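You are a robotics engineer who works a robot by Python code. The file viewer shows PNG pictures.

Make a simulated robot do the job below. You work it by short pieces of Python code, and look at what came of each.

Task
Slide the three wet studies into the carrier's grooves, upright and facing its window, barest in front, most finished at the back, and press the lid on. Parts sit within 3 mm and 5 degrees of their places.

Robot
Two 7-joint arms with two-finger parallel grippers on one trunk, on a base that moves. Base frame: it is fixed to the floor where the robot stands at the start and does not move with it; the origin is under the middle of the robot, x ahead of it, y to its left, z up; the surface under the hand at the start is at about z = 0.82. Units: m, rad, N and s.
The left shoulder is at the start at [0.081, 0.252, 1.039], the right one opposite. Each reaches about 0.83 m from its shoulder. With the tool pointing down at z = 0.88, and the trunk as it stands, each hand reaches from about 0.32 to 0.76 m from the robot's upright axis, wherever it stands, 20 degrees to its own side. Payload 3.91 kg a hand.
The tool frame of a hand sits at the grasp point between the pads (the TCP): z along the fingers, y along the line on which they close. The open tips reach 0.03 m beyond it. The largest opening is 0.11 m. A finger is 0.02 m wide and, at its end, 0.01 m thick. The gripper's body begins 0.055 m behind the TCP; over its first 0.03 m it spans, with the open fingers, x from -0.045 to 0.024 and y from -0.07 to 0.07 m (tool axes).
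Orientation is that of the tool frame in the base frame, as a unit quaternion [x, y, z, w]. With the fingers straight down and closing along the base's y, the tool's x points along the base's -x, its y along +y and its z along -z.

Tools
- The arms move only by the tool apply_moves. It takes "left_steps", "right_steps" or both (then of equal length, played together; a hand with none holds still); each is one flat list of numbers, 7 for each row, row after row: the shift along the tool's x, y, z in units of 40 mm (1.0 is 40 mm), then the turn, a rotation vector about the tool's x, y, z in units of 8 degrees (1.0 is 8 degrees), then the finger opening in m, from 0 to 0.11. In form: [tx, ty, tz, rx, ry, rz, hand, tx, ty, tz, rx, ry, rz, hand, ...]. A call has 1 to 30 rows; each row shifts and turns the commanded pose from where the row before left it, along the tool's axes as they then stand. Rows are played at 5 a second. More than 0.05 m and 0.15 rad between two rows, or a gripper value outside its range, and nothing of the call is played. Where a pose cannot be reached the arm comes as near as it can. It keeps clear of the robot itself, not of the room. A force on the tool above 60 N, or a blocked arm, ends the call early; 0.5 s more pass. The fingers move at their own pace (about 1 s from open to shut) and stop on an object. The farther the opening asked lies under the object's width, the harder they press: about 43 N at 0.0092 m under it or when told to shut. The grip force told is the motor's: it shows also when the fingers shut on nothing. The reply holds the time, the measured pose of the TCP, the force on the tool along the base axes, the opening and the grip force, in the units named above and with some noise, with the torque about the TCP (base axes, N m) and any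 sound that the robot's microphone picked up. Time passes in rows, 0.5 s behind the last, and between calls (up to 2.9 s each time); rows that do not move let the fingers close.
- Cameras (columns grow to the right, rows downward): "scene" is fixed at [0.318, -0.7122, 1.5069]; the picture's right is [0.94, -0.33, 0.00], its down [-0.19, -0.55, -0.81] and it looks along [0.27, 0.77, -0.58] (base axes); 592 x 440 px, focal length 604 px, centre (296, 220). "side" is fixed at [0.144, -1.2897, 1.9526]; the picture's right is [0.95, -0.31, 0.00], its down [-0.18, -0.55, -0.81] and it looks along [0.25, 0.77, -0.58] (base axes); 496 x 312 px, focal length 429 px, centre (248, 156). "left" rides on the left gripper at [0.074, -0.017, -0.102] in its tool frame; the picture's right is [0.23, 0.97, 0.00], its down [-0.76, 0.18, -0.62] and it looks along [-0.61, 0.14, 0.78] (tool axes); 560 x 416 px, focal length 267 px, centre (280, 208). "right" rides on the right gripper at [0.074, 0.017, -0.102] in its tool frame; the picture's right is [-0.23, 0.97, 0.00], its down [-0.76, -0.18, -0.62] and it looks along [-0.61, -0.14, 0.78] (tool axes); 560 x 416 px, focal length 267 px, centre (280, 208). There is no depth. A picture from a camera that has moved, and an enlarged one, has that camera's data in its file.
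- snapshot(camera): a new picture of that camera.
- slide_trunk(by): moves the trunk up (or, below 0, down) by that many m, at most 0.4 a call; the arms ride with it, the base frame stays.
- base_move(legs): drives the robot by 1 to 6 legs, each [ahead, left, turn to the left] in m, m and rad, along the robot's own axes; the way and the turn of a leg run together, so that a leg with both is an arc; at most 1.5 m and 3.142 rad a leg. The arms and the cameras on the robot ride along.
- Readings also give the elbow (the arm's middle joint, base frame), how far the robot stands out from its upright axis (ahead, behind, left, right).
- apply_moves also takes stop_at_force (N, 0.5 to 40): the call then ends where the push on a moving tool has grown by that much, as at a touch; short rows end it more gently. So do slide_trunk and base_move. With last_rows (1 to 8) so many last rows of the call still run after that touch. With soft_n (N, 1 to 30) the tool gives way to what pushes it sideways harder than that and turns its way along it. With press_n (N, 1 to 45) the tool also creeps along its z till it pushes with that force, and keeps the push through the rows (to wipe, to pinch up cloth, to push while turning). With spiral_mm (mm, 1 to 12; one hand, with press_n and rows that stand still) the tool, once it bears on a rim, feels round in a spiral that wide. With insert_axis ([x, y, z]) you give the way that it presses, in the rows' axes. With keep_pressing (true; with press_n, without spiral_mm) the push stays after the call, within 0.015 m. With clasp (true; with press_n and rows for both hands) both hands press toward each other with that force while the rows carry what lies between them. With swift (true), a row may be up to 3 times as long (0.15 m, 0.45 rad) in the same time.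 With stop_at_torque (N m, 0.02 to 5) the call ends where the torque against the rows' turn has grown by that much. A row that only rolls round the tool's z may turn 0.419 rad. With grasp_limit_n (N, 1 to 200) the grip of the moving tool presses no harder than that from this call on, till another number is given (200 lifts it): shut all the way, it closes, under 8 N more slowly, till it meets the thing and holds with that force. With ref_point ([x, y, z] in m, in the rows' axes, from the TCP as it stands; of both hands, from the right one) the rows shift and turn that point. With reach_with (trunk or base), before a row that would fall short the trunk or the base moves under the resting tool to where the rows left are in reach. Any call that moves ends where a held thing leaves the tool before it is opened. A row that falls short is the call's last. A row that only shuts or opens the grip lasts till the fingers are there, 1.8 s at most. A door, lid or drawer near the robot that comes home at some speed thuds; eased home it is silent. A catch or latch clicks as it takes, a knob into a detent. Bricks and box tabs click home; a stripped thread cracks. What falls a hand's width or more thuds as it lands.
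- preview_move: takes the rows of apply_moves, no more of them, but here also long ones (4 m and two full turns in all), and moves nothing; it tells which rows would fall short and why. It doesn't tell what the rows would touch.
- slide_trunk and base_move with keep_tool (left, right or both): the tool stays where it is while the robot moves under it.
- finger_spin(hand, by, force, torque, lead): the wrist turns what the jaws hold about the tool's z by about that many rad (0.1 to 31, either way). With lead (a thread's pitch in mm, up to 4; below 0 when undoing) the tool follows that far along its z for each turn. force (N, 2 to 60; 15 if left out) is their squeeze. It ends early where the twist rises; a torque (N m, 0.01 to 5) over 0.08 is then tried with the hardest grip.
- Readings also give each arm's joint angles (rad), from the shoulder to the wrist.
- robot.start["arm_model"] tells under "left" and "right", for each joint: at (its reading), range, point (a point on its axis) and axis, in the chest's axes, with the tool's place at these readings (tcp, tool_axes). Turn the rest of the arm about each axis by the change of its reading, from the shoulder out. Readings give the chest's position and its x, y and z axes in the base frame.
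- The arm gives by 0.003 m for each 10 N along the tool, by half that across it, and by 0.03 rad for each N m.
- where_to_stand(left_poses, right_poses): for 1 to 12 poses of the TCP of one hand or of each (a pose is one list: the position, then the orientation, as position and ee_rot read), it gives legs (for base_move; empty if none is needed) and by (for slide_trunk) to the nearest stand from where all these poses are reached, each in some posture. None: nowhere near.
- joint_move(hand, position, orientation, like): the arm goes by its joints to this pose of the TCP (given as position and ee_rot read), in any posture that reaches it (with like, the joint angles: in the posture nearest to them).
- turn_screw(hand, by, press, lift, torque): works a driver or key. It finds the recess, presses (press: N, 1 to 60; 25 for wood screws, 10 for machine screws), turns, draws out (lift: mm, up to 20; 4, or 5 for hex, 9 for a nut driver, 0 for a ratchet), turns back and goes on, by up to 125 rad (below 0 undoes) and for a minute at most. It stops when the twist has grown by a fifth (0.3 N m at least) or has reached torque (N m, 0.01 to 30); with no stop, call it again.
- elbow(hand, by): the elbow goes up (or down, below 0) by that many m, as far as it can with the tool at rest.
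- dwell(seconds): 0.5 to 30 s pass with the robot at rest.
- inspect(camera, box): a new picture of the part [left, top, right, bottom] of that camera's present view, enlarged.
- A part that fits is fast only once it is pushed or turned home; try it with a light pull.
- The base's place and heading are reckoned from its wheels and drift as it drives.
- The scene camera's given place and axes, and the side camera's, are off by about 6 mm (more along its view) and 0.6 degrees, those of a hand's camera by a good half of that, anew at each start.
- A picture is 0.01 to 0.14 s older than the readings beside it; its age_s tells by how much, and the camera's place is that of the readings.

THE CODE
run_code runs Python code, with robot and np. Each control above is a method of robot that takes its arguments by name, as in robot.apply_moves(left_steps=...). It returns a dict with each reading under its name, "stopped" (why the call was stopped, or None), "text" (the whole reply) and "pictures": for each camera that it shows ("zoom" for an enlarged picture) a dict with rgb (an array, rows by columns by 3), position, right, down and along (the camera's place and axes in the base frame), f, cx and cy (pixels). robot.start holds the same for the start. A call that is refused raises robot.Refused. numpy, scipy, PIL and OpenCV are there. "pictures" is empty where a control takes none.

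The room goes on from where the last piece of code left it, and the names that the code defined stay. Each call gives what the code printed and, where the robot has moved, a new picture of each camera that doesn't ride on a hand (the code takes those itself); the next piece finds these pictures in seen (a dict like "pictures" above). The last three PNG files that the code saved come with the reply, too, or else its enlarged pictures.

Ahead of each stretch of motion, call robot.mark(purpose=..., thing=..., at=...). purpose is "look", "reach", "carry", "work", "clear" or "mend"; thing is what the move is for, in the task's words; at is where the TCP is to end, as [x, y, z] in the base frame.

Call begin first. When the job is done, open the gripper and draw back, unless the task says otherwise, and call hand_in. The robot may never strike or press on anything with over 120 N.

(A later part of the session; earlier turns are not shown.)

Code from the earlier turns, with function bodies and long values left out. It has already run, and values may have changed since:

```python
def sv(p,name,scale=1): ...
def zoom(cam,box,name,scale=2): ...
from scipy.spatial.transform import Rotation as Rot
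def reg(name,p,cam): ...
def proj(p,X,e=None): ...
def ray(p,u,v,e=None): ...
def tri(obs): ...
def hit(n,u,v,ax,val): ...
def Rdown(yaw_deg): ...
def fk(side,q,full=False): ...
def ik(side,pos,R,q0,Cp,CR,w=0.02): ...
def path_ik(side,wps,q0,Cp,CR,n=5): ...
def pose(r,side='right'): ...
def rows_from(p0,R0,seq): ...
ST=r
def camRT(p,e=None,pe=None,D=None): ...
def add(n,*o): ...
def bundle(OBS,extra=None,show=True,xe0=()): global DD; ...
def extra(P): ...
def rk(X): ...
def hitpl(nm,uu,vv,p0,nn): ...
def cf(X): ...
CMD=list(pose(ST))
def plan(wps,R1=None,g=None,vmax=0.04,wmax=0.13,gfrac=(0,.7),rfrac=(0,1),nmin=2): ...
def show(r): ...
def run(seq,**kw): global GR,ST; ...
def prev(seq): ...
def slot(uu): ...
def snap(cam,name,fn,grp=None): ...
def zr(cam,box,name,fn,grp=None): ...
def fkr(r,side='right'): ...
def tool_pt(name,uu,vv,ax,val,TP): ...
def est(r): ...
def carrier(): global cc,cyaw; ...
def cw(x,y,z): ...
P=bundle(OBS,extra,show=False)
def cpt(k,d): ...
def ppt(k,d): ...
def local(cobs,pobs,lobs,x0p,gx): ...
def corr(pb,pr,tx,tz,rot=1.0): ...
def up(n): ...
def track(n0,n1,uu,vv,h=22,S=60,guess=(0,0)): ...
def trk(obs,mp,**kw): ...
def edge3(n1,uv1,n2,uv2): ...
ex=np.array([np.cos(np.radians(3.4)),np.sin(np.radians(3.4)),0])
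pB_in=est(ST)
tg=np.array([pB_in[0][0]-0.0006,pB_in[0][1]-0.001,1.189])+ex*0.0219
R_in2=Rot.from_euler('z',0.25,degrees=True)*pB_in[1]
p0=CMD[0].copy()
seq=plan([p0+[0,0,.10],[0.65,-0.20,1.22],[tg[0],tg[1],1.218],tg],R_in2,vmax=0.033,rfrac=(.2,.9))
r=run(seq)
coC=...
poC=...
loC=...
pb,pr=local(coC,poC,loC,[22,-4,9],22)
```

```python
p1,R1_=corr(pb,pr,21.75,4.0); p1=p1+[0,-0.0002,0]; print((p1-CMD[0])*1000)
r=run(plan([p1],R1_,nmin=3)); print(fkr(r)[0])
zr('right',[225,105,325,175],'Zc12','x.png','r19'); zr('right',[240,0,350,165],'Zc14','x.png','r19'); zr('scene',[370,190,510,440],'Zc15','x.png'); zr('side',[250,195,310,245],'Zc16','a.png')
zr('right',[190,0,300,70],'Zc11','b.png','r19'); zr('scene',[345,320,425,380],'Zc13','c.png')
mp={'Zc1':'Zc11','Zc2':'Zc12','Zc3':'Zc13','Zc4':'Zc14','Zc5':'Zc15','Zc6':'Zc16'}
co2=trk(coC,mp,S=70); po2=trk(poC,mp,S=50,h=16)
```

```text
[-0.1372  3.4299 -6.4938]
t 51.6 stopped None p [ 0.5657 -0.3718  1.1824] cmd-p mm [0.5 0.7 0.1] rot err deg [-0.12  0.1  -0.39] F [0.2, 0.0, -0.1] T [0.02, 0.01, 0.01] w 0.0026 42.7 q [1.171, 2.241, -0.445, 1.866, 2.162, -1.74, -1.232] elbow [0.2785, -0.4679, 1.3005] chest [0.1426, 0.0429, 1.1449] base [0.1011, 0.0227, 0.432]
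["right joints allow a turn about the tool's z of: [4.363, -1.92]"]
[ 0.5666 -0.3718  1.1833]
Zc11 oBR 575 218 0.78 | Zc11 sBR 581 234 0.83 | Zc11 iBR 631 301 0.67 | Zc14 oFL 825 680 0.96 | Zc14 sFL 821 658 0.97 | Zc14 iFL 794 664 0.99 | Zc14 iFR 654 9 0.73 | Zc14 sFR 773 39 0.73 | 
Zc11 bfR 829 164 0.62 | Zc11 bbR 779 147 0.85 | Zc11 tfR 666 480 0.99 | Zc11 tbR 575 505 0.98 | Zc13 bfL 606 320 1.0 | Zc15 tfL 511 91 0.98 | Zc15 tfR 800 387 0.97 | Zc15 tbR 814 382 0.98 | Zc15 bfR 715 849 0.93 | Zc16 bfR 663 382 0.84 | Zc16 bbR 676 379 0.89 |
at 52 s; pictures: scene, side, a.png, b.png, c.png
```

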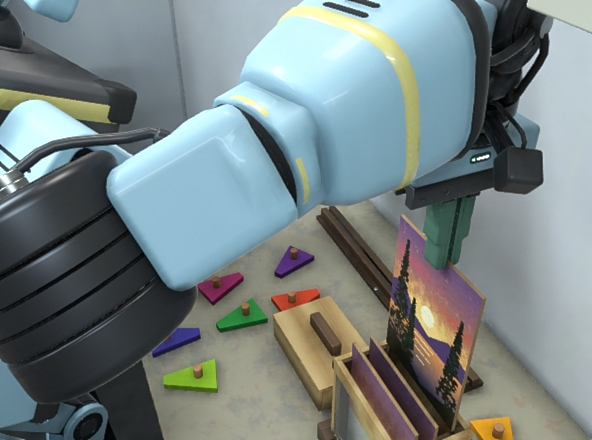

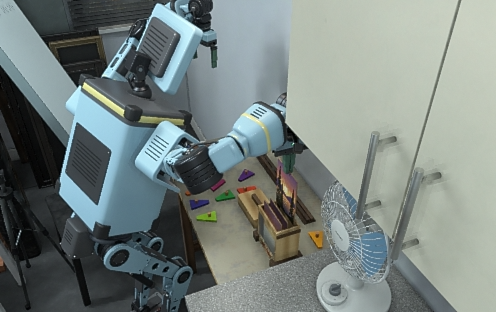

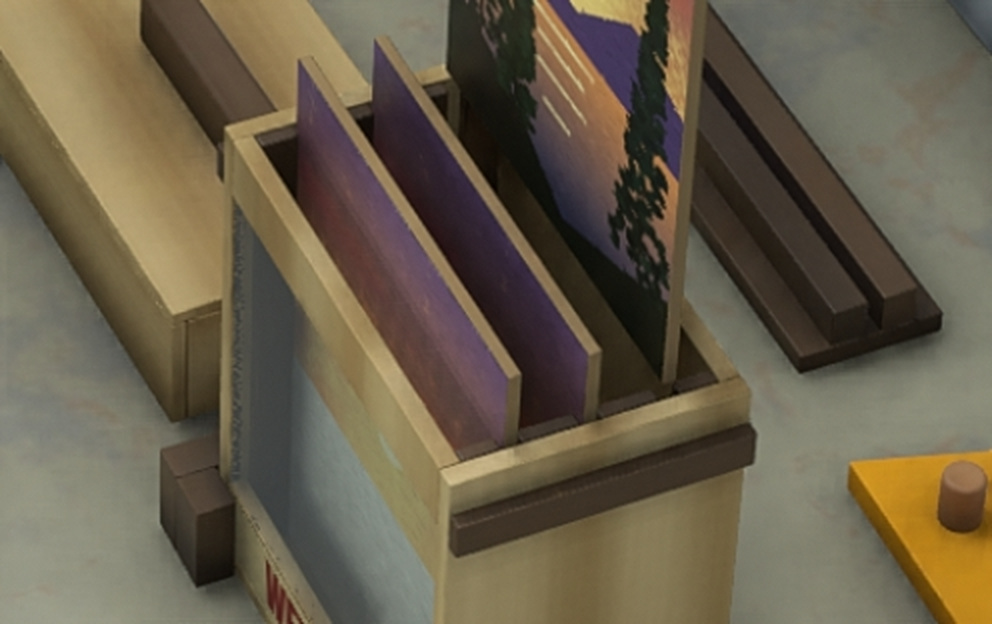

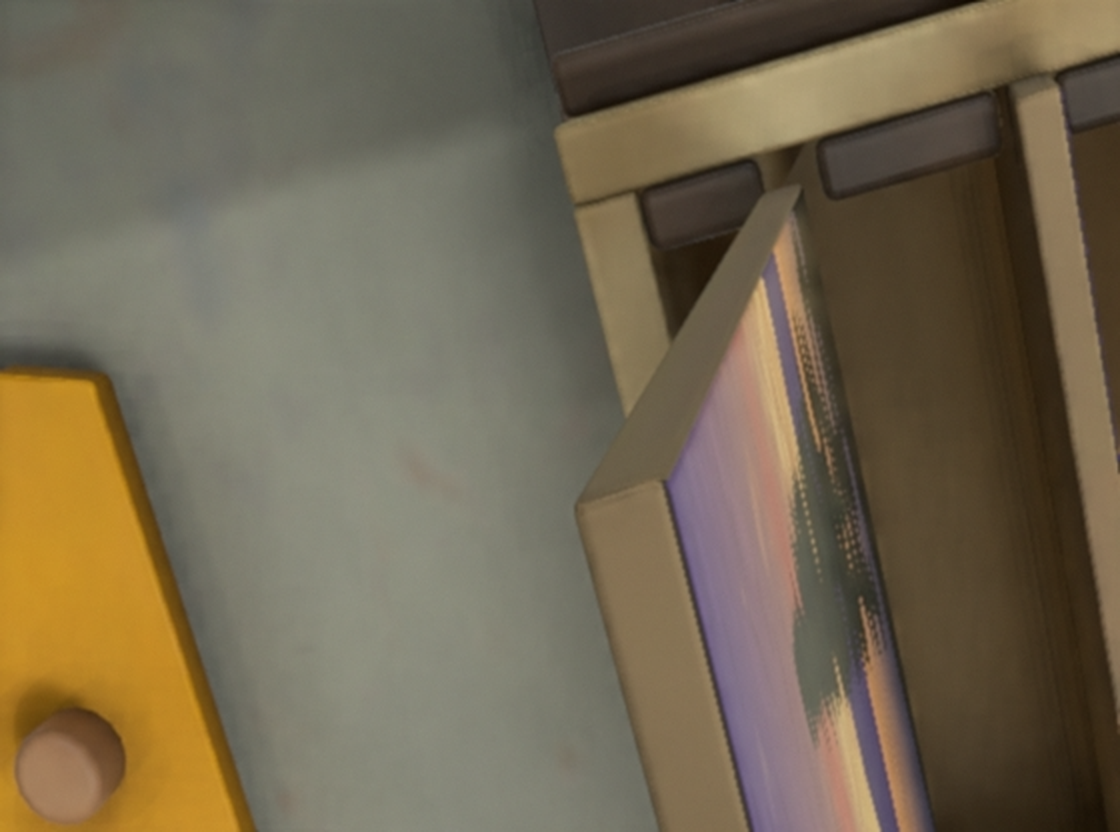

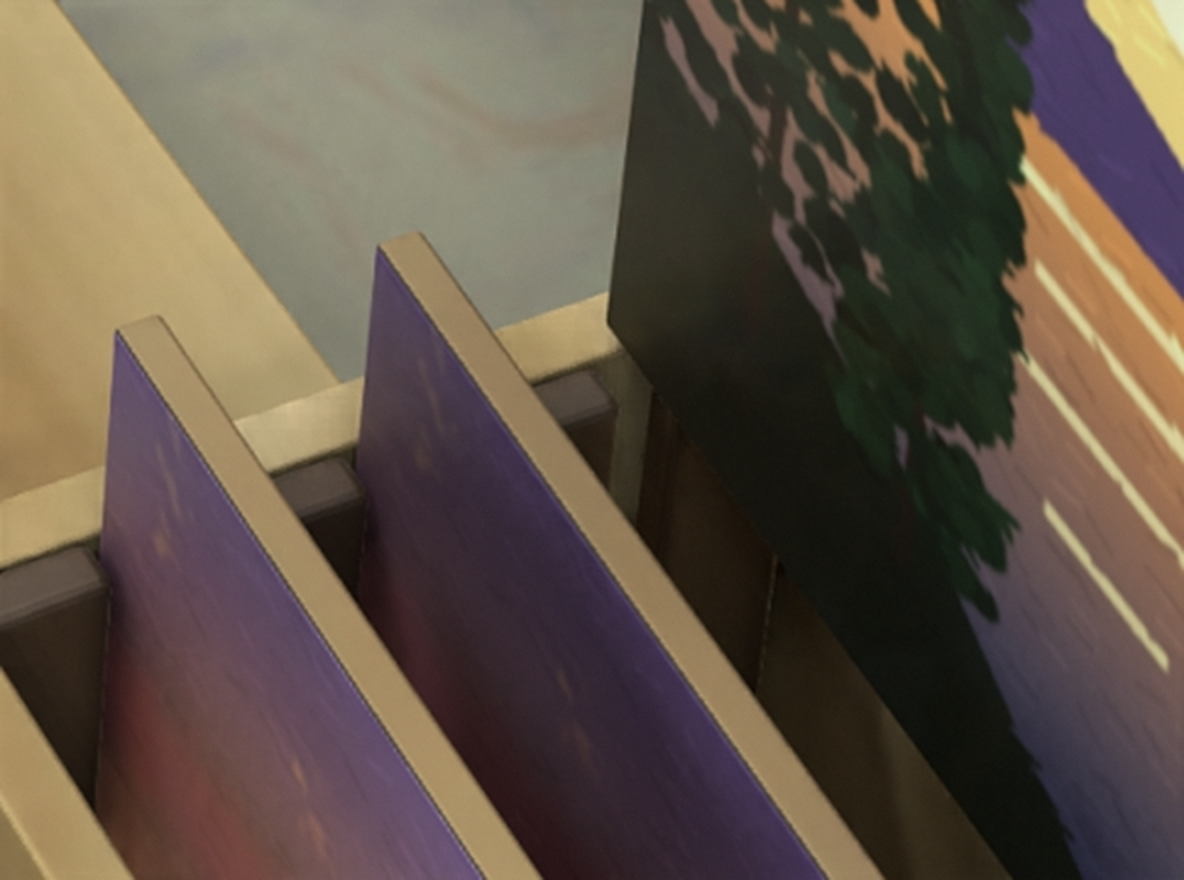

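```python
co2=[('Zc11','oBR',555,126),('Zc11','sBR',575,206),('Zc11','iBR',636,191),('Zc14','oFL',825,680),('Zc14','sFL',821,658),('Zc14','iFL',794,664)]
po2=[('Zc11','bfR',803,185),('Zc11','bbR',764,194),('Zc11','tfR',666,480),('Zc11','tbR',575,505),('Zc13','bfL',606,321),('Zc15','tfL',511,91),('Zc15','tfR',800,387),('Zc15','tbR',814,382),('Zc16','bfR',663,382),('Zc16','bbR',676,379)]
lo2=[('Zc12',)+o[1:] for o in loC if o[0]=='Zc2']+[('Zc13','bfL','bfR',1012,880)]
pb,pr=local(co2,po2,lo2,[22,1,3],22)
```

```text
dims [ 41.66  69.66  36.02  63.68 125.39 176.26   3.66] 
bottom centre [22.63  1.81  3.14] +- [0.14 0.16 0.32] rot deg [ 0.23 -0.11  0.08] +- [0.1  0.11 0.09]
{'r19': array([-1.5, -1.3, -0.4,  0.7, -1.2, -2.4]), 'scene': array([-0.4, -0.4,  0.1,  0.1, -0.2,  3.2]), 'side': array([ 0.1, -0.6, -0.1,  0.3, -1.1,  1.9])}
res [ 0.3  0.7  0.   0.3 -1.2 -1.4 -2.7  2.1 -0.4  0.2  2.2 -0.6  0.6 -1.   0.   1.   0.   0.5  0.6 -0.5  0.3  0.5  0.5 -0.  -0.1  0.5 -0.9  0.9 -1.2
  0.3 -1.2 -0.7  1.9 -5.   1.7 -0.8  1.6]
bfL [ 0.54 64.51  3.39]
bfR [  0.72 -60.88   2.89]
tfL [  0.2   63.79 179.65]
tfR [  0.39 -61.6  179.14]
at 52 s; pictures: none, as the robot has not moved
```

```python
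p1,R1_=corr(pb,pr,21.9,3.1,rot=0); p1=p1+[0,0.0002,0]; print((p1-CMD[0])*1000)
r=run(plan([p1],R1_,nmin=2)); print(fkr(r)[0])
zr('right',[225,105,325,175],'Zc22','x.png','r20'); zr('right',[240,0,350,165],'Zc24','x.png','r20'); zr('scene',[370,190,510,440],'Zc25','x.png'); zr('side',[250,195,310,245],'Zc26','a.png')
zr('right',[190,0,300,70],'Zc21','b.png','r20'); zr('scene',[345,320,425,380],'Zc23','c.png')
mp={'Zc11':'Zc21','Zc12':'Zc22','Zc13':'Zc23','Zc14':'Zc24','Zc15':'Zc25','Zc16':'Zc26'}
co3=trk(co2,mp,S=50); po3=trk([o for o in po2 if o[0]!='Zc11'],mp,S=25,h=16)+[('Zc21',)+o[1:] for o in po2 if o[0]=='Zc11']
lo3=[('Zc22',)+o[1:] for o in loC if o[0]=='Zc2']
pb,pr=local(co3,po3,lo3,[22,0,3],22)
```

```text
[-0.6092 -1.6575 -0.0426]
t 52.3 stopped None p [ 0.5656 -0.3748  1.1835] cmd-p mm [ 0.  2. -1.] rot err deg [-0.29  0.09 -0.39] F [0.2, -0.9, -1.5] T [0.01, 0.02, -0.02] w 0.0026 43.2 q [1.175, 2.241, -0.452, 1.864, 2.161, -1.742, -1.236] elbow [0.2802, -0.467, 1.3016] chest [0.1425, 0.0428, 1.1449] base [0.101, 0.0227, 0.432]
["right joints allow a turn about the tool's z of: [4.363, -1.92]"]
[ 0.566  -0.3737  1.1825]
Zc21 oBR 553 146 0.99 | Zc21 sBR 573 226 0.99 | Zc21 iBR 634 210 0.99 | Zc24 oFL 824 686 0.96 | Zc24 sFL 819 665 0.97 | Zc24 iFL 792 671 0.99 | 
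Zc23 bfL 608 339 0.98 | Zc25 tfL 512 96 0.98 | Zc25 tfR 802 393 0.99 | Zc25 tbR 816 388 0.99 | Zc26 bfR 664 382 0.9 | Zc26 bbR 677 379 0.93 | 
dims [ 41.7   69.66  36.04  63.69 125.   175.38   3.64] 
bottom centre [21.94  0.18  3.66] +- [0.13 0.17 0.35] rot deg [ 0.13 -0.1   0.22] +- [0.1  0.11 0.1 ]
{'r20': array([ 0. , -1.3, -0.2,  1.2, -1.4, -2.4]), 'scene': array([-0.2, -0.3, -0.2,  1.1,  0.4,  3.8]), 'side': array([ 0.2, -0.4, -0.1, -0.5, -1.2,  2.4])}
res [ 0.7  0.7  0.3 -0.2 -0.8 -0.7 -3.9  3.1 -0.6  0.4  1.9 -0.6  1.3 -1.2  0.4  0.6 -0.2 -0.2 -1.1  0.2 -1.2  2.2 -1.2  1.1  0.2 -1.2 -0.3  0.8 -0.4
  0.6  0.6 -0.5  1.5 -5.8  1.7 -1.4]
bfL [-0.3  62.68  3.79]
bfR [  0.18 -62.33   3.52]
tfL [ -0.59  62.29 179.17]
tfR [ -0.11 -62.72 178.9 ]
at 52 s; pictures: scene, side, a.png, b.png, c.png
```

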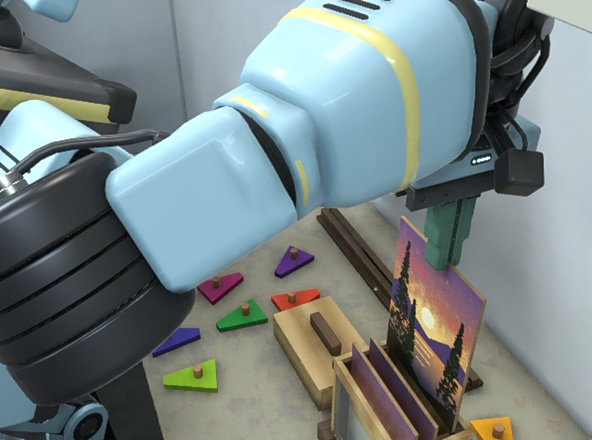

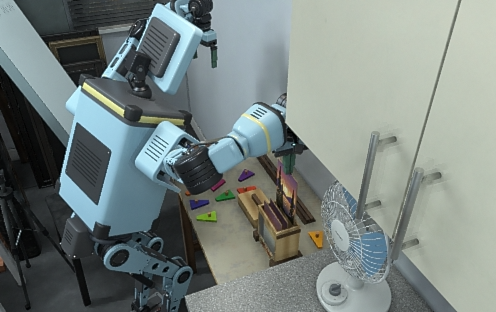

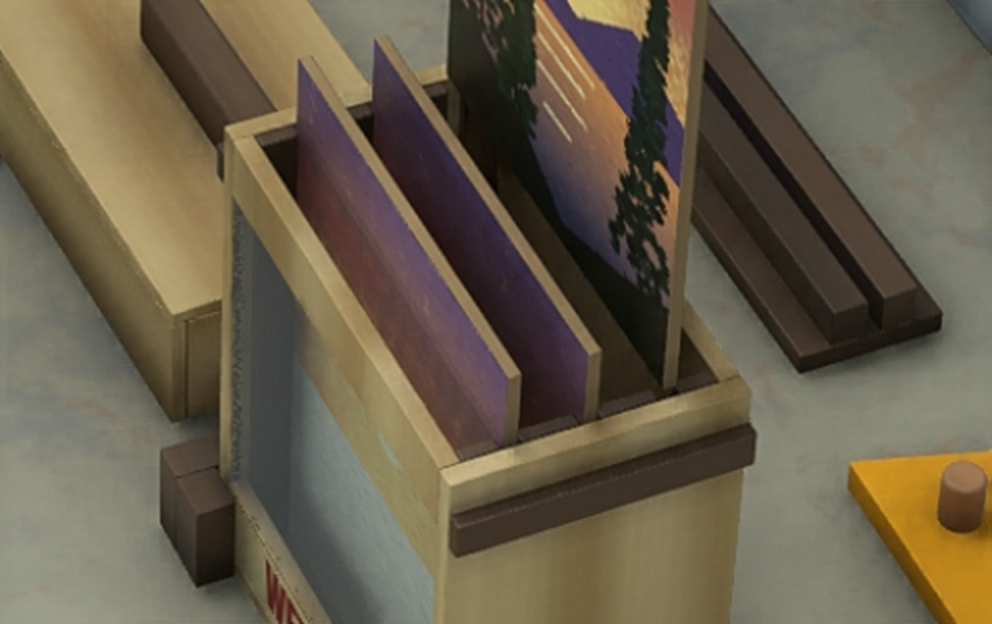

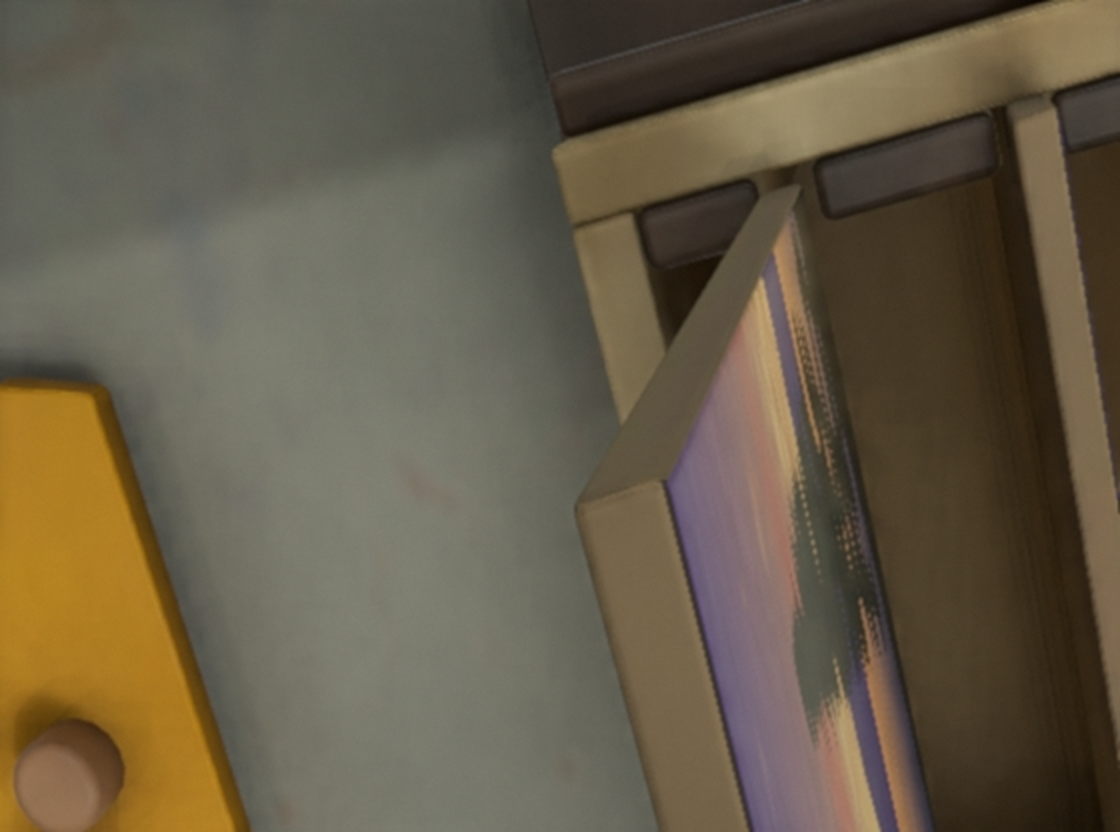

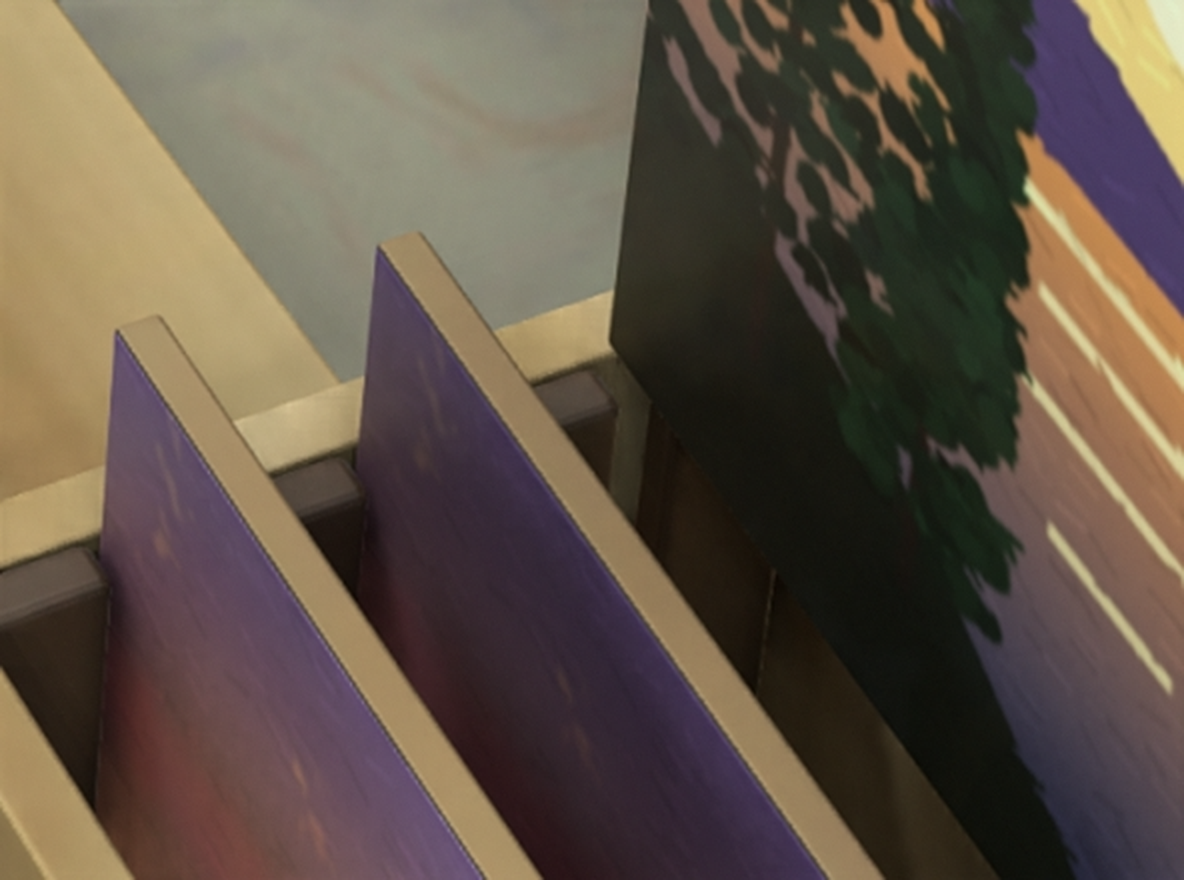

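```python
p1=CMD[0].copy(); pC_in=est(ST)
zs=[.001,.003,.006,.010,.015]+list(np.linspace(0.025,0.145,13))+[0.151,0.154,0.156,0.158,0.160]
seq=[(p1-[0,0,z],CMD[1],0.0) for z in zs]
r=run(seq,stop_at_force=5); print(fkr(r)[0])
snap('right','R21','a.png','r21'); zr('side',[240,180,320,270],'Zd13','b.png');
```

```text
t 59.9 stopped stopped in row 22 (right hand): the force on the tool changed by as much as was asked; the commanded pose now lies on the row's line, as far along as the tool got p [ 0.567  -0.3743  1.0267] cmd-p mm [0. 0. 0.] rot err deg [0. 0. 0.] F [-2.1, 0.3, 0.5] T [-0.05, 0.03, -0.04] w 0.0026 42.9 q [1.283, 2.178, -0.904, 2.107, 1.925, -1.377, -1.168] elbow [0.2835, -0.4847, 1.2674] chest [0.1423, 0.0428, 1.1449] base [0.101, 0.0227, 0.432]
["right joints allow a turn about the tool's z of: [4.538, -1.92]", "stopped in row 22 (right hand): the force on the tool changed by as much as was asked; the commanded pose now lies on the row's line, as far along as the tool got"]
[ 0.5665 -0.3743  1.0272]
at 60 s; pictures: scene, side, a.png, b.png
```

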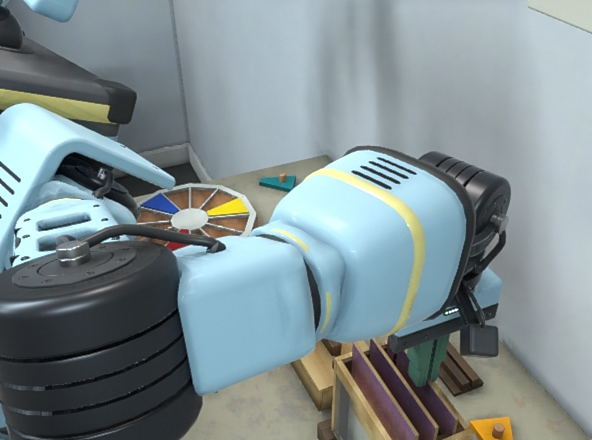

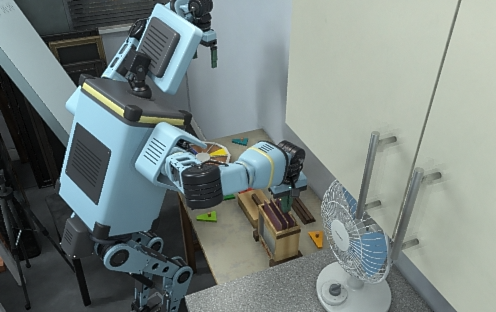

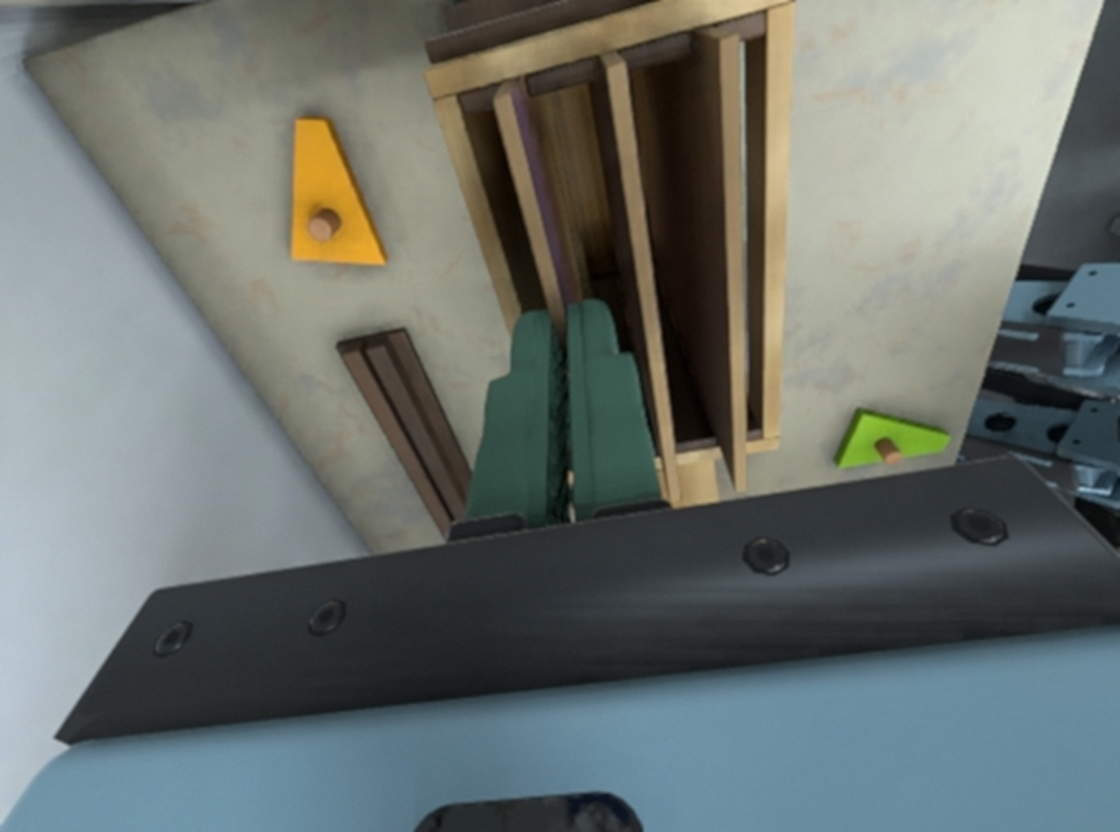

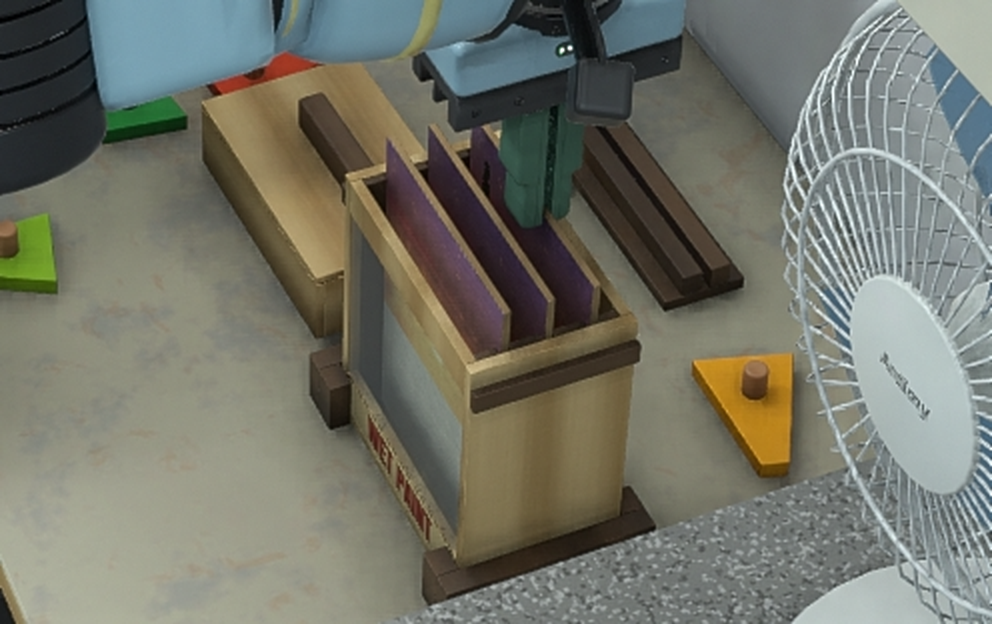

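```python
X=tri([('Zs17',812,375),('Zd10',509,120)]); print('cam housing face centre rel TCP',X-np.array([0.523,-0.377,1.024]))
for uv in [(905,290),(900,478),(720,470),(725,268),(668,460)]: print(hit('Zs17',*uv,1,X[1])-np.array([0.523,-0.377,1.024]))
lc=np.mean([P[k] for k in ['lFL','lBL','lFR','lBR']],0)
ly=P['lFL']+P['lBL']-P['lFR']-P['lBR']; lx=P['lBL']+P['lBR']-P['lFL']-P['lFR']
lyaw=(np.arctan2(-ly[0],ly[1])*2+np.arctan2(lx[1],lx[0]))/3; print(lc,np.degrees(lyaw),np.linalg.norm(lx)/2,np.linalg.norm(ly)/2,P['lFRb'],P['hFL'],P['hFR'])
for uv in [(457,202),(519,180),(604,420),(669,396)]: print('handle',Rot.from_euler('z',-lyaw).apply(hit('Zs4',*uv,2,lc[2]+.02)-lc)*1000)
print('skirt seam',Rot.from_euler('z',-lyaw).apply(hitpl('Zs4',543,722,P['lFR'],Rot.from_euler('z',lyaw).apply([0,1,0]))-lc)*1000,Rot.from_euler('z',-lyaw).apply(hitpl('Zs4',539,845,P['lFR'],Rot.from_euler('z',lyaw).apply([0,1,0]))-lc)*1000)
CMD[0],CMD[1]=est(ST)
RL=Rdown(90+np.degrees(lyaw))
seq=plan([CMD[0]+[0,0,0.075],[lc[0],lc[1]+.0,1.10],[lc[0],lc[1],0.94]],RL,0.04,vmax=0.036,gfrac=(.25,.8))
print(np.array([s[0] for s in seq])); prev(seq+[(np.array([lc[0],lc[1],0.904]),RL,0.04)])
path_ik('right',[(s[0],s[1]) for s in seq[3::3]]+[(np.array([lc[0],lc[1],0.904]),RL)],ST['right_joint angles'],np.array(ST['chest position']),np.array(ST['chest axes']).T,n=3)
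```

```text
cam housing face centre rel TCP [-0.0112 -0.0841  0.1245]
[-0.0003 -0.0841  0.1352]
[ 0.0049 -0.0841  0.0986]
[-0.0221 -0.0841  0.1112]
[-0.0263 -0.0841  0.1486]
[-0.0298 -0.0841  0.1162]
[ 0.5404 -0.1783  0.8709] 5.800273453010364 0.09391445506553232 0.1499267197283417 [ 0.5017 -0.2575  0.8274] [ 0.5299 -0.1455  0.8909] [ 0.5365 -0.2118  0.8914]
handle [-7.1135 33.685  20.    ]
handle [ 7.503  33.8471 20.    ]
handle [ -7.4226 -32.5717  20.    ]
handle [  7.1459 -32.5837  20.    ]
skirt seam [-42.175  -74.9581  -4.9491] [-42.2437 -74.9581 -42.6378]
[[ 0.5668 -0.3743  1.0355]
 [ 0.5667 -0.3736  1.0611]
 [ 0.5644 -0.3568  1.0891]
 [ 0.56   -0.3243  1.0984]
 [ 0.5555 -0.2906  1.1009]
 [ 0.551  -0.2567  1.0999]
 [ 0.5465 -0.2237  1.0923]
 [ 0.5428 -0.196   1.0733]
 [ 0.541  -0.1824  1.0424]
 [ 0.5405 -0.1788  1.0084]
 [ 0.5404 -0.1783  0.9742]
 [ 0.5404 -0.1783  0.9486]
 [ 0.5404 -0.1783  0.94  ]]
every row is in reach
[ 0.56   -0.3243  1.0984] err 0.0000 [ 1.22  2.17 -0.58  2.13  2.07 -1.55 -1.04] elbow [ 0.293 -0.479  1.28 ] ext 0.363
[ 0.5465 -0.2237  1.0923] err 0.0000 [ 0.9   2.1  -0.18  2.28  2.12 -1.48 -0.7 ] elbow [ 0.348 -0.46   1.295] ext 0.321
[ 0.5405 -0.1788  1.0084] err 0.0000 [ 0.55  2.03 -0.06  2.42  1.91 -1.26 -0.47] elbow [ 0.405 -0.443  1.284] ext 0.283
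[ 0.5404 -0.1783  0.94  ] err 0.0000 [ 0.34  1.96 -0.08  2.44  1.67 -1.14 -0.38] elbow [ 0.435 -0.439  1.256] ext 0.276
[ 0.5404 -0.1783  0.904 ] err 0.0000 [ 0.18  1.93 -0.04  2.43  1.54 -1.08 -0.33] elbow [ 0.451 -0.436  1.238] ext 0.279
at 60 s; pictures: scene, side
```

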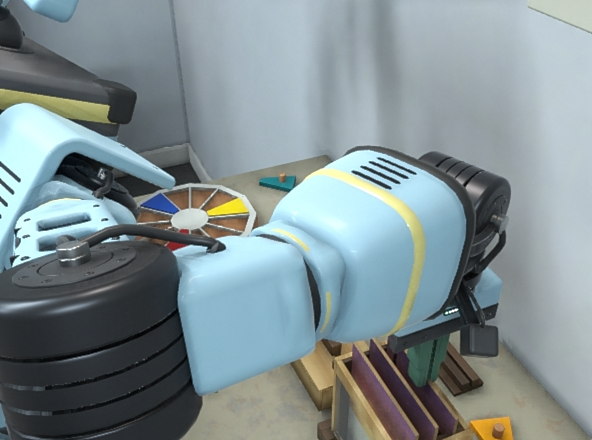

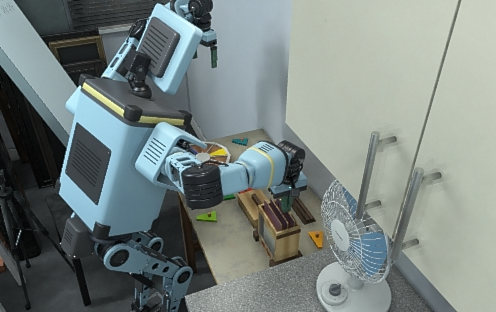

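```python
robot.mark(purpose='clear',thing='most finished study',at=[float(CMD[0][0]),float(CMD[0][1]),1.06])
r=run([(CMD[0].copy(),CMD[1],0.008),(CMD[0].copy(),CMD[1],0.008)])
robot.mark(purpose='reach',thing='lid',at=[float(lc[0]),float(lc[1]),0.904])
seq=plan([CMD[0]+[0,0,0.075],[lc[0],lc[1]+.0,1.10],[lc[0],lc[1],0.938]],RL,0.04,vmax=0.036,gfrac=(.25,.8))
r=run(seq); print(fkr(r)[0])
snap('right','R22','a.png','r22'); zr('scene',[255,285,405,415],'Zs24','b.png'); zr('side',[235,185,325,275],'Zd14','c.png');
```

```text
t 60.5 stopped None p [ 0.5685 -0.374   1.0278] cmd-p mm [-1.7 -0.3 -0.9] rot err deg [0.06 0.03 0.05] F [0.7, -0.1, 0.4] T [0.03, 0.01, 0.03] w 0.008 0.1 q [1.281, 2.173, -0.901, 2.103, 1.925, -1.379, -1.164] elbow [0.2867, -0.4836, 1.2666] chest [0.1426, 0.0429, 1.1449] base [0.1011, 0.0227, 0.432]
['right_mean force: [-0.15, -0.22, 0.12]', "right joints allow a turn about the tool's z of: [4.538, -1.92]"]
t 63.4 stopped None p [ 0.5402 -0.1786  0.9388] cmd-p mm [ 0.2  0.3 -0.8] rot err deg [ 0.17 -0.15  0.21] F [-0.7, -0.1, 0.3] T [0.01, 0.0, -0.01] w 0.0401 0.1 q [0.353, 1.941, -0.073, 2.447, 1.667, -1.168, -0.37] elbow [0.4335, -0.4426, 1.247] chest [0.1437, 0.0425, 1.1429] base [0.101, 0.0227, 0.432]
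["right joints allow a turn about the tool's z of: [3.491, -2.618]"]
[ 0.5404 -0.1788  0.9391]
at 63 s; pictures: scene, side, a.png, b.png, c.png
```

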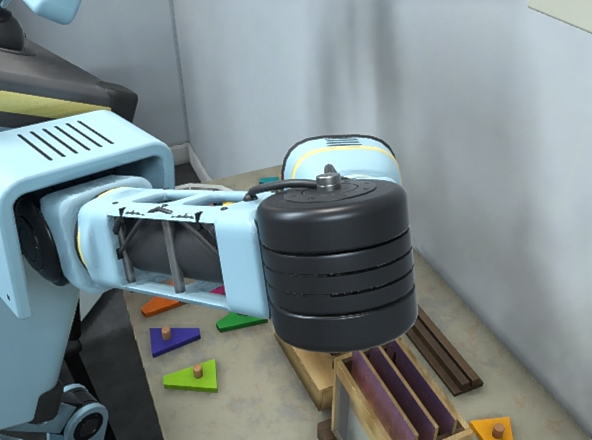

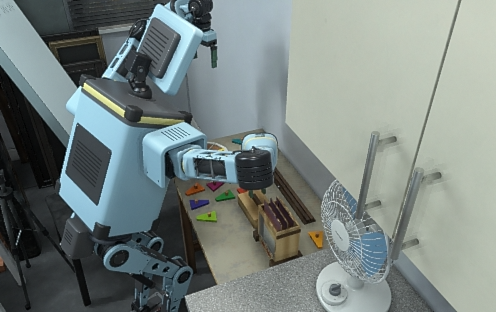

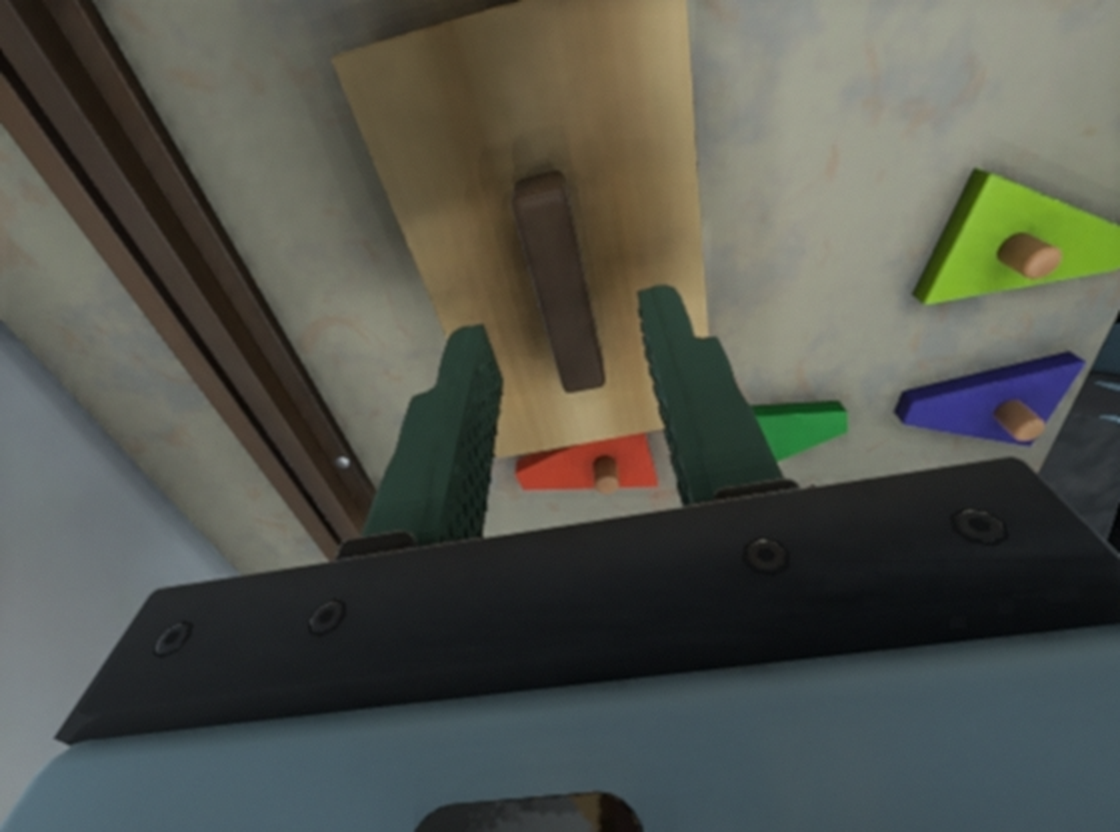

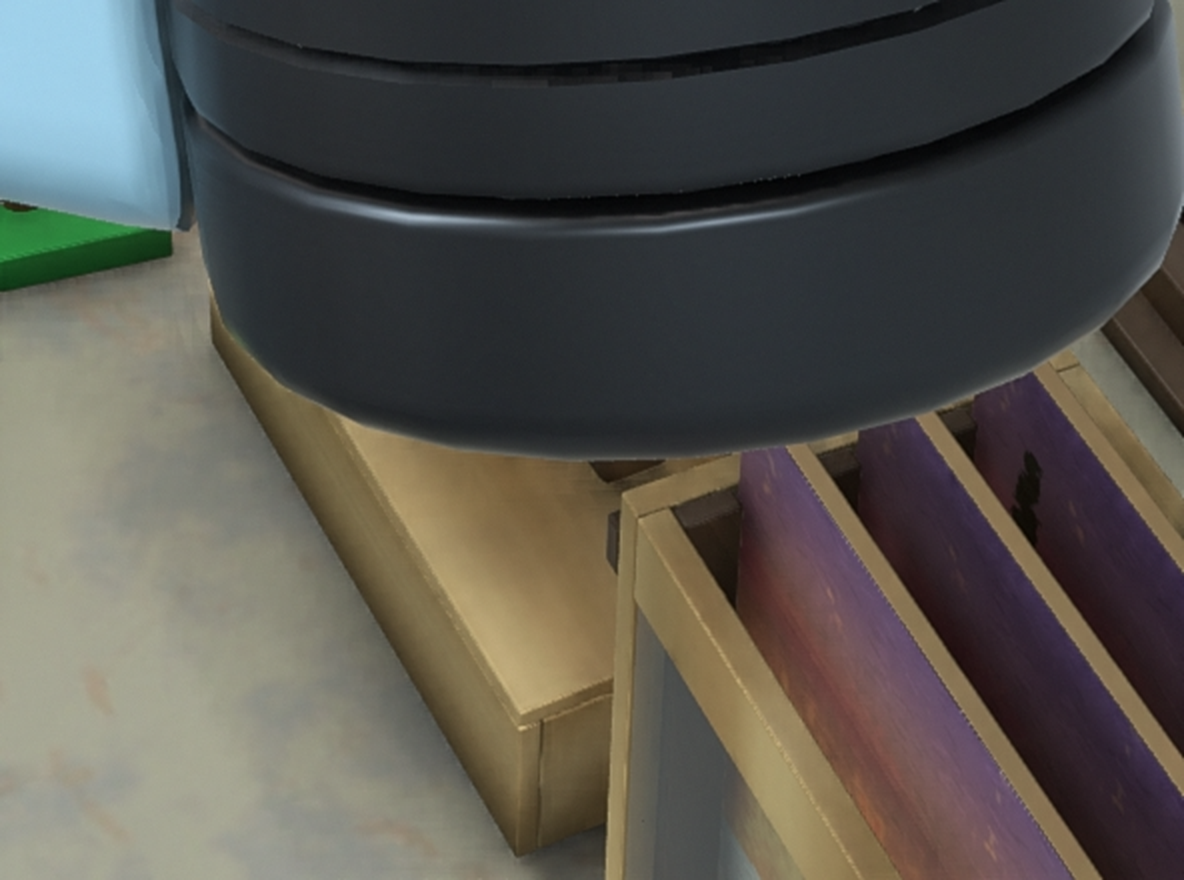

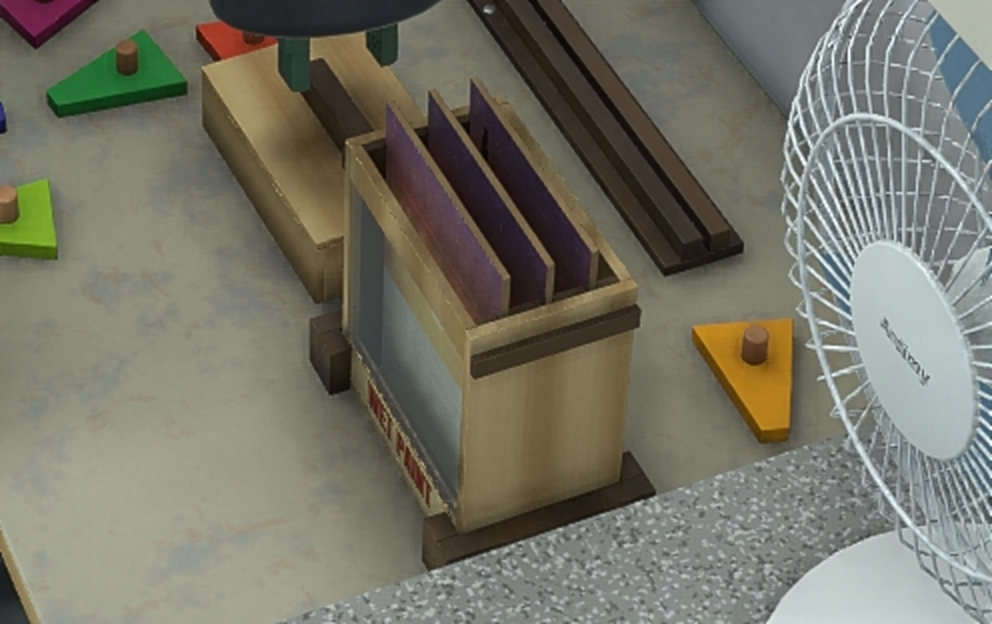

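```python
TP=est(ST)
f1=tool_pt('R22',484,325,2,0.03,TP);f2=tool_pt('R22',503,376,2,0.03,TP);f3=tool_pt('R22',639,292,2,0.03,TP); print(f1,f2,f3)
for zz in (0.871,0.873):
    pts={k:TP[1].inv().apply(hit('R22',*uv,2,zz)-TP[0])*1000 for k,uv in dict(BR=(334,60),near=(520,2),far1=(497,457),far2=(662,430),fr1=(686,0),fr2=(708,330),bk=(445,335)).items()}
    print(zz,{k:v.round(1) for k,v in pts.items()})
```

```text
[ 0.0063 -0.0216  0.03  ] [-0.0115 -0.0213  0.03  ] [0.0065 0.0223 0.03  ]
0.871 {'BR': array([ 72.4, -46.4,  68. ]), 'near': array([73.2,  5.3, 68.1]), 'far1': array([-75.9, -46.3,  67.6]), 'far2': array([-76.9,  25.5,  67.8]), 'fr1': array([64.3, 46.5, 68.2]), 'fr2': array([-33.1,  46.9,  68. ]), 'bk': array([-13.5, -47.1,  67.8])}
0.873 {'BR': array([ 72.4, -45.7,  66. ]), 'near': array([73.2,  5.5, 66.1]), 'far1': array([-74.1, -45.6,  65.6]), 'far2': array([-75.1,  25.4,  65.8]), 'fr1': array([64.4, 46.1, 66.2]), 'fr2': array([-31.8,  46.5,  66. ]), 'bk': array([-12.5, -46.3,  65.8])}
at 63 s; pictures: none, as the robot has not moved
```

```python
tg=CMD[0]+[0.0003,-0.0005,-0.0345]
robot.mark(purpose='reach',thing='lid',at=[float(x) for x in tg])
r=run(plan([tg],None,0.028,vmax=0.016,gfrac=(.3,1)))
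r=run([(CMD[0].copy(),CMD[1],0.0)]); print(fkr(r)[0])
snap('right','R23','a.png','r23'); zr('side',[235,175,305,245],'Zd15','b.png');
```

```text
t 64.9 stopped None p [ 0.5405 -0.18    0.9028] cmd-p mm [0.2 1.2 0.7] rot err deg [ 0.09 -0.24 -0.11] F [0.1, -0.5, 0.4] T [-0.01, -0.02, 0.01] w 0.0286 0.1 q [0.201, 1.904, -0.045, 2.433, 1.541, -1.119, -0.333] elbow [0.4492, -0.4412, 1.2255] chest [0.1436, 0.0425, 1.1429] base [0.101, 0.0227, 0.432]
["right joints allow a turn about the tool's z of: [3.316, -2.618]"]
t 65.4 stopped None p [ 0.5405 -0.1799  0.9028] cmd-p mm [0.2 1.1 0.7] rot err deg [ 0.09 -0.24 -0.11] F [0.8, 0.3, 0.9] T [-0.02, 0.01, 0.01] w 0.015 43.0 q [0.201, 1.904, -0.045, 2.433, 1.541, -1.119, -0.333] elbow [0.4492, -0.4412, 1.2255] chest [0.1436, 0.0425, 1.1429] base [0.101, 0.0227, 0.432]
['right_mean force: [0.21, -0.15, 0.17]', "right joints allow a turn about the tool's z of: [3.316, -2.618]"]
[ 0.5412 -0.18    0.9034]
at 65 s; pictures: scene, side, a.png, b.png
```

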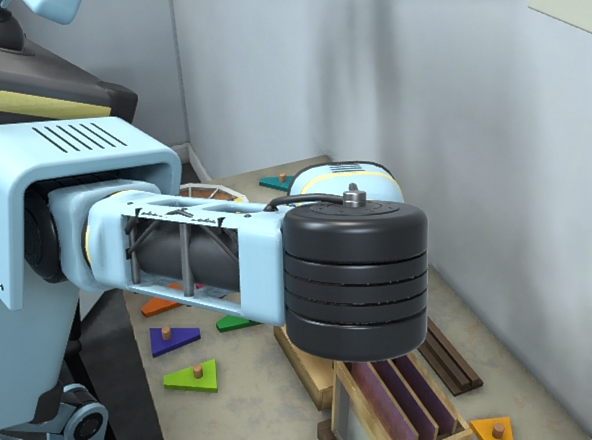

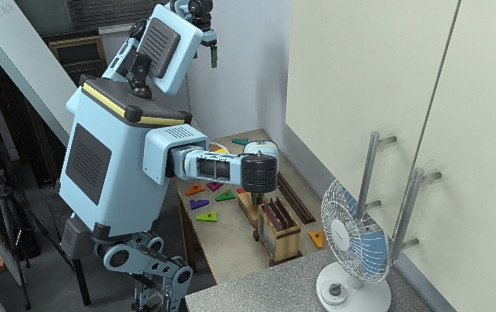

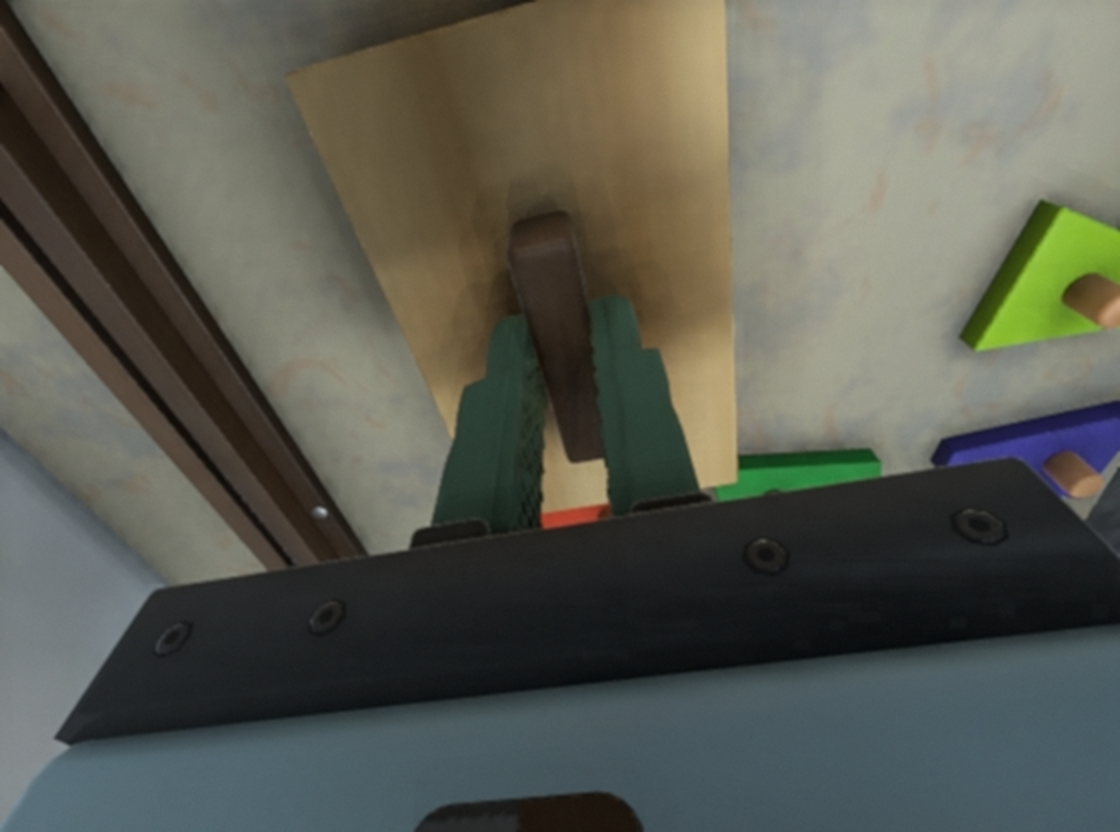

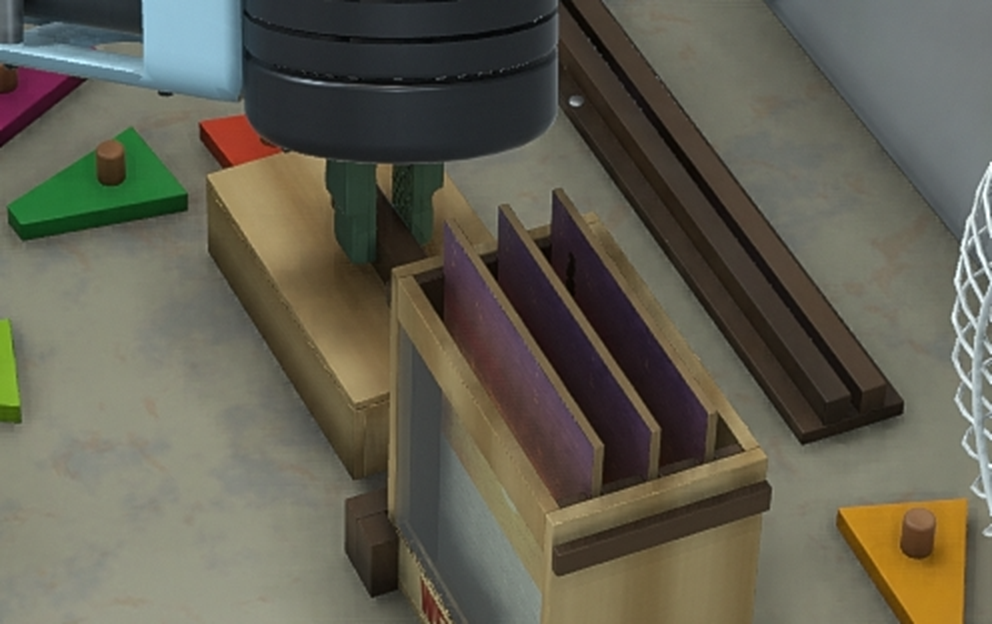

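```python
CMD[0],CMD[1]=est(ST)
tg=np.array([0.5449,-0.3738,1.070]); RLc=Rdown(93.5)
robot.mark(purpose='carry',thing='lid',at=[float(tg[0]),float(tg[1]),1.05])
p0=CMD[0].copy()
seq=plan([p0+[0,0,.12],[p0[0],p0[1],1.125],[tg[0],tg[1],1.125],[tg[0],tg[1],1.098]],RLc,vmax=0.033,rfrac=(.2,.8))
seq+= [(np.array([tg[0],tg[1],z]),RLc,0.0) for z in (1.090,1.082,1.075,1.071,1.070)]
print(np.array([s[0] for s in seq]))
```

```text
[[ 0.5409 -0.18    0.9109]
 [ 0.5409 -0.18    0.9343]
 [ 0.5409 -0.18    0.9656]
 [ 0.5409 -0.18    0.9968]
 [ 0.5409 -0.18    1.028 ]
 [ 0.5409 -0.18    1.0593]
 [ 0.5409 -0.1828  1.0901]
 [ 0.5414 -0.204   1.1122]
 [ 0.542  -0.2336  1.1217]
 [ 0.5426 -0.2646  1.1248]
 [ 0.5433 -0.2959  1.1249]
 [ 0.5439 -0.3271  1.1237]
 [ 0.5446 -0.358   1.1201]
 [ 0.5449 -0.3738  1.1058]
 [ 0.5449 -0.3738  1.098 ]
 [ 0.5449 -0.3738  1.09  ]
 [ 0.5449 -0.3738  1.082 ]
 [ 0.5449 -0.3738  1.075 ]
 [ 0.5449 -0.3738  1.071 ]
 [ 0.5449 -0.3738  1.07  ]]
at 65 s; pictures: none, as the robot has not moved
```

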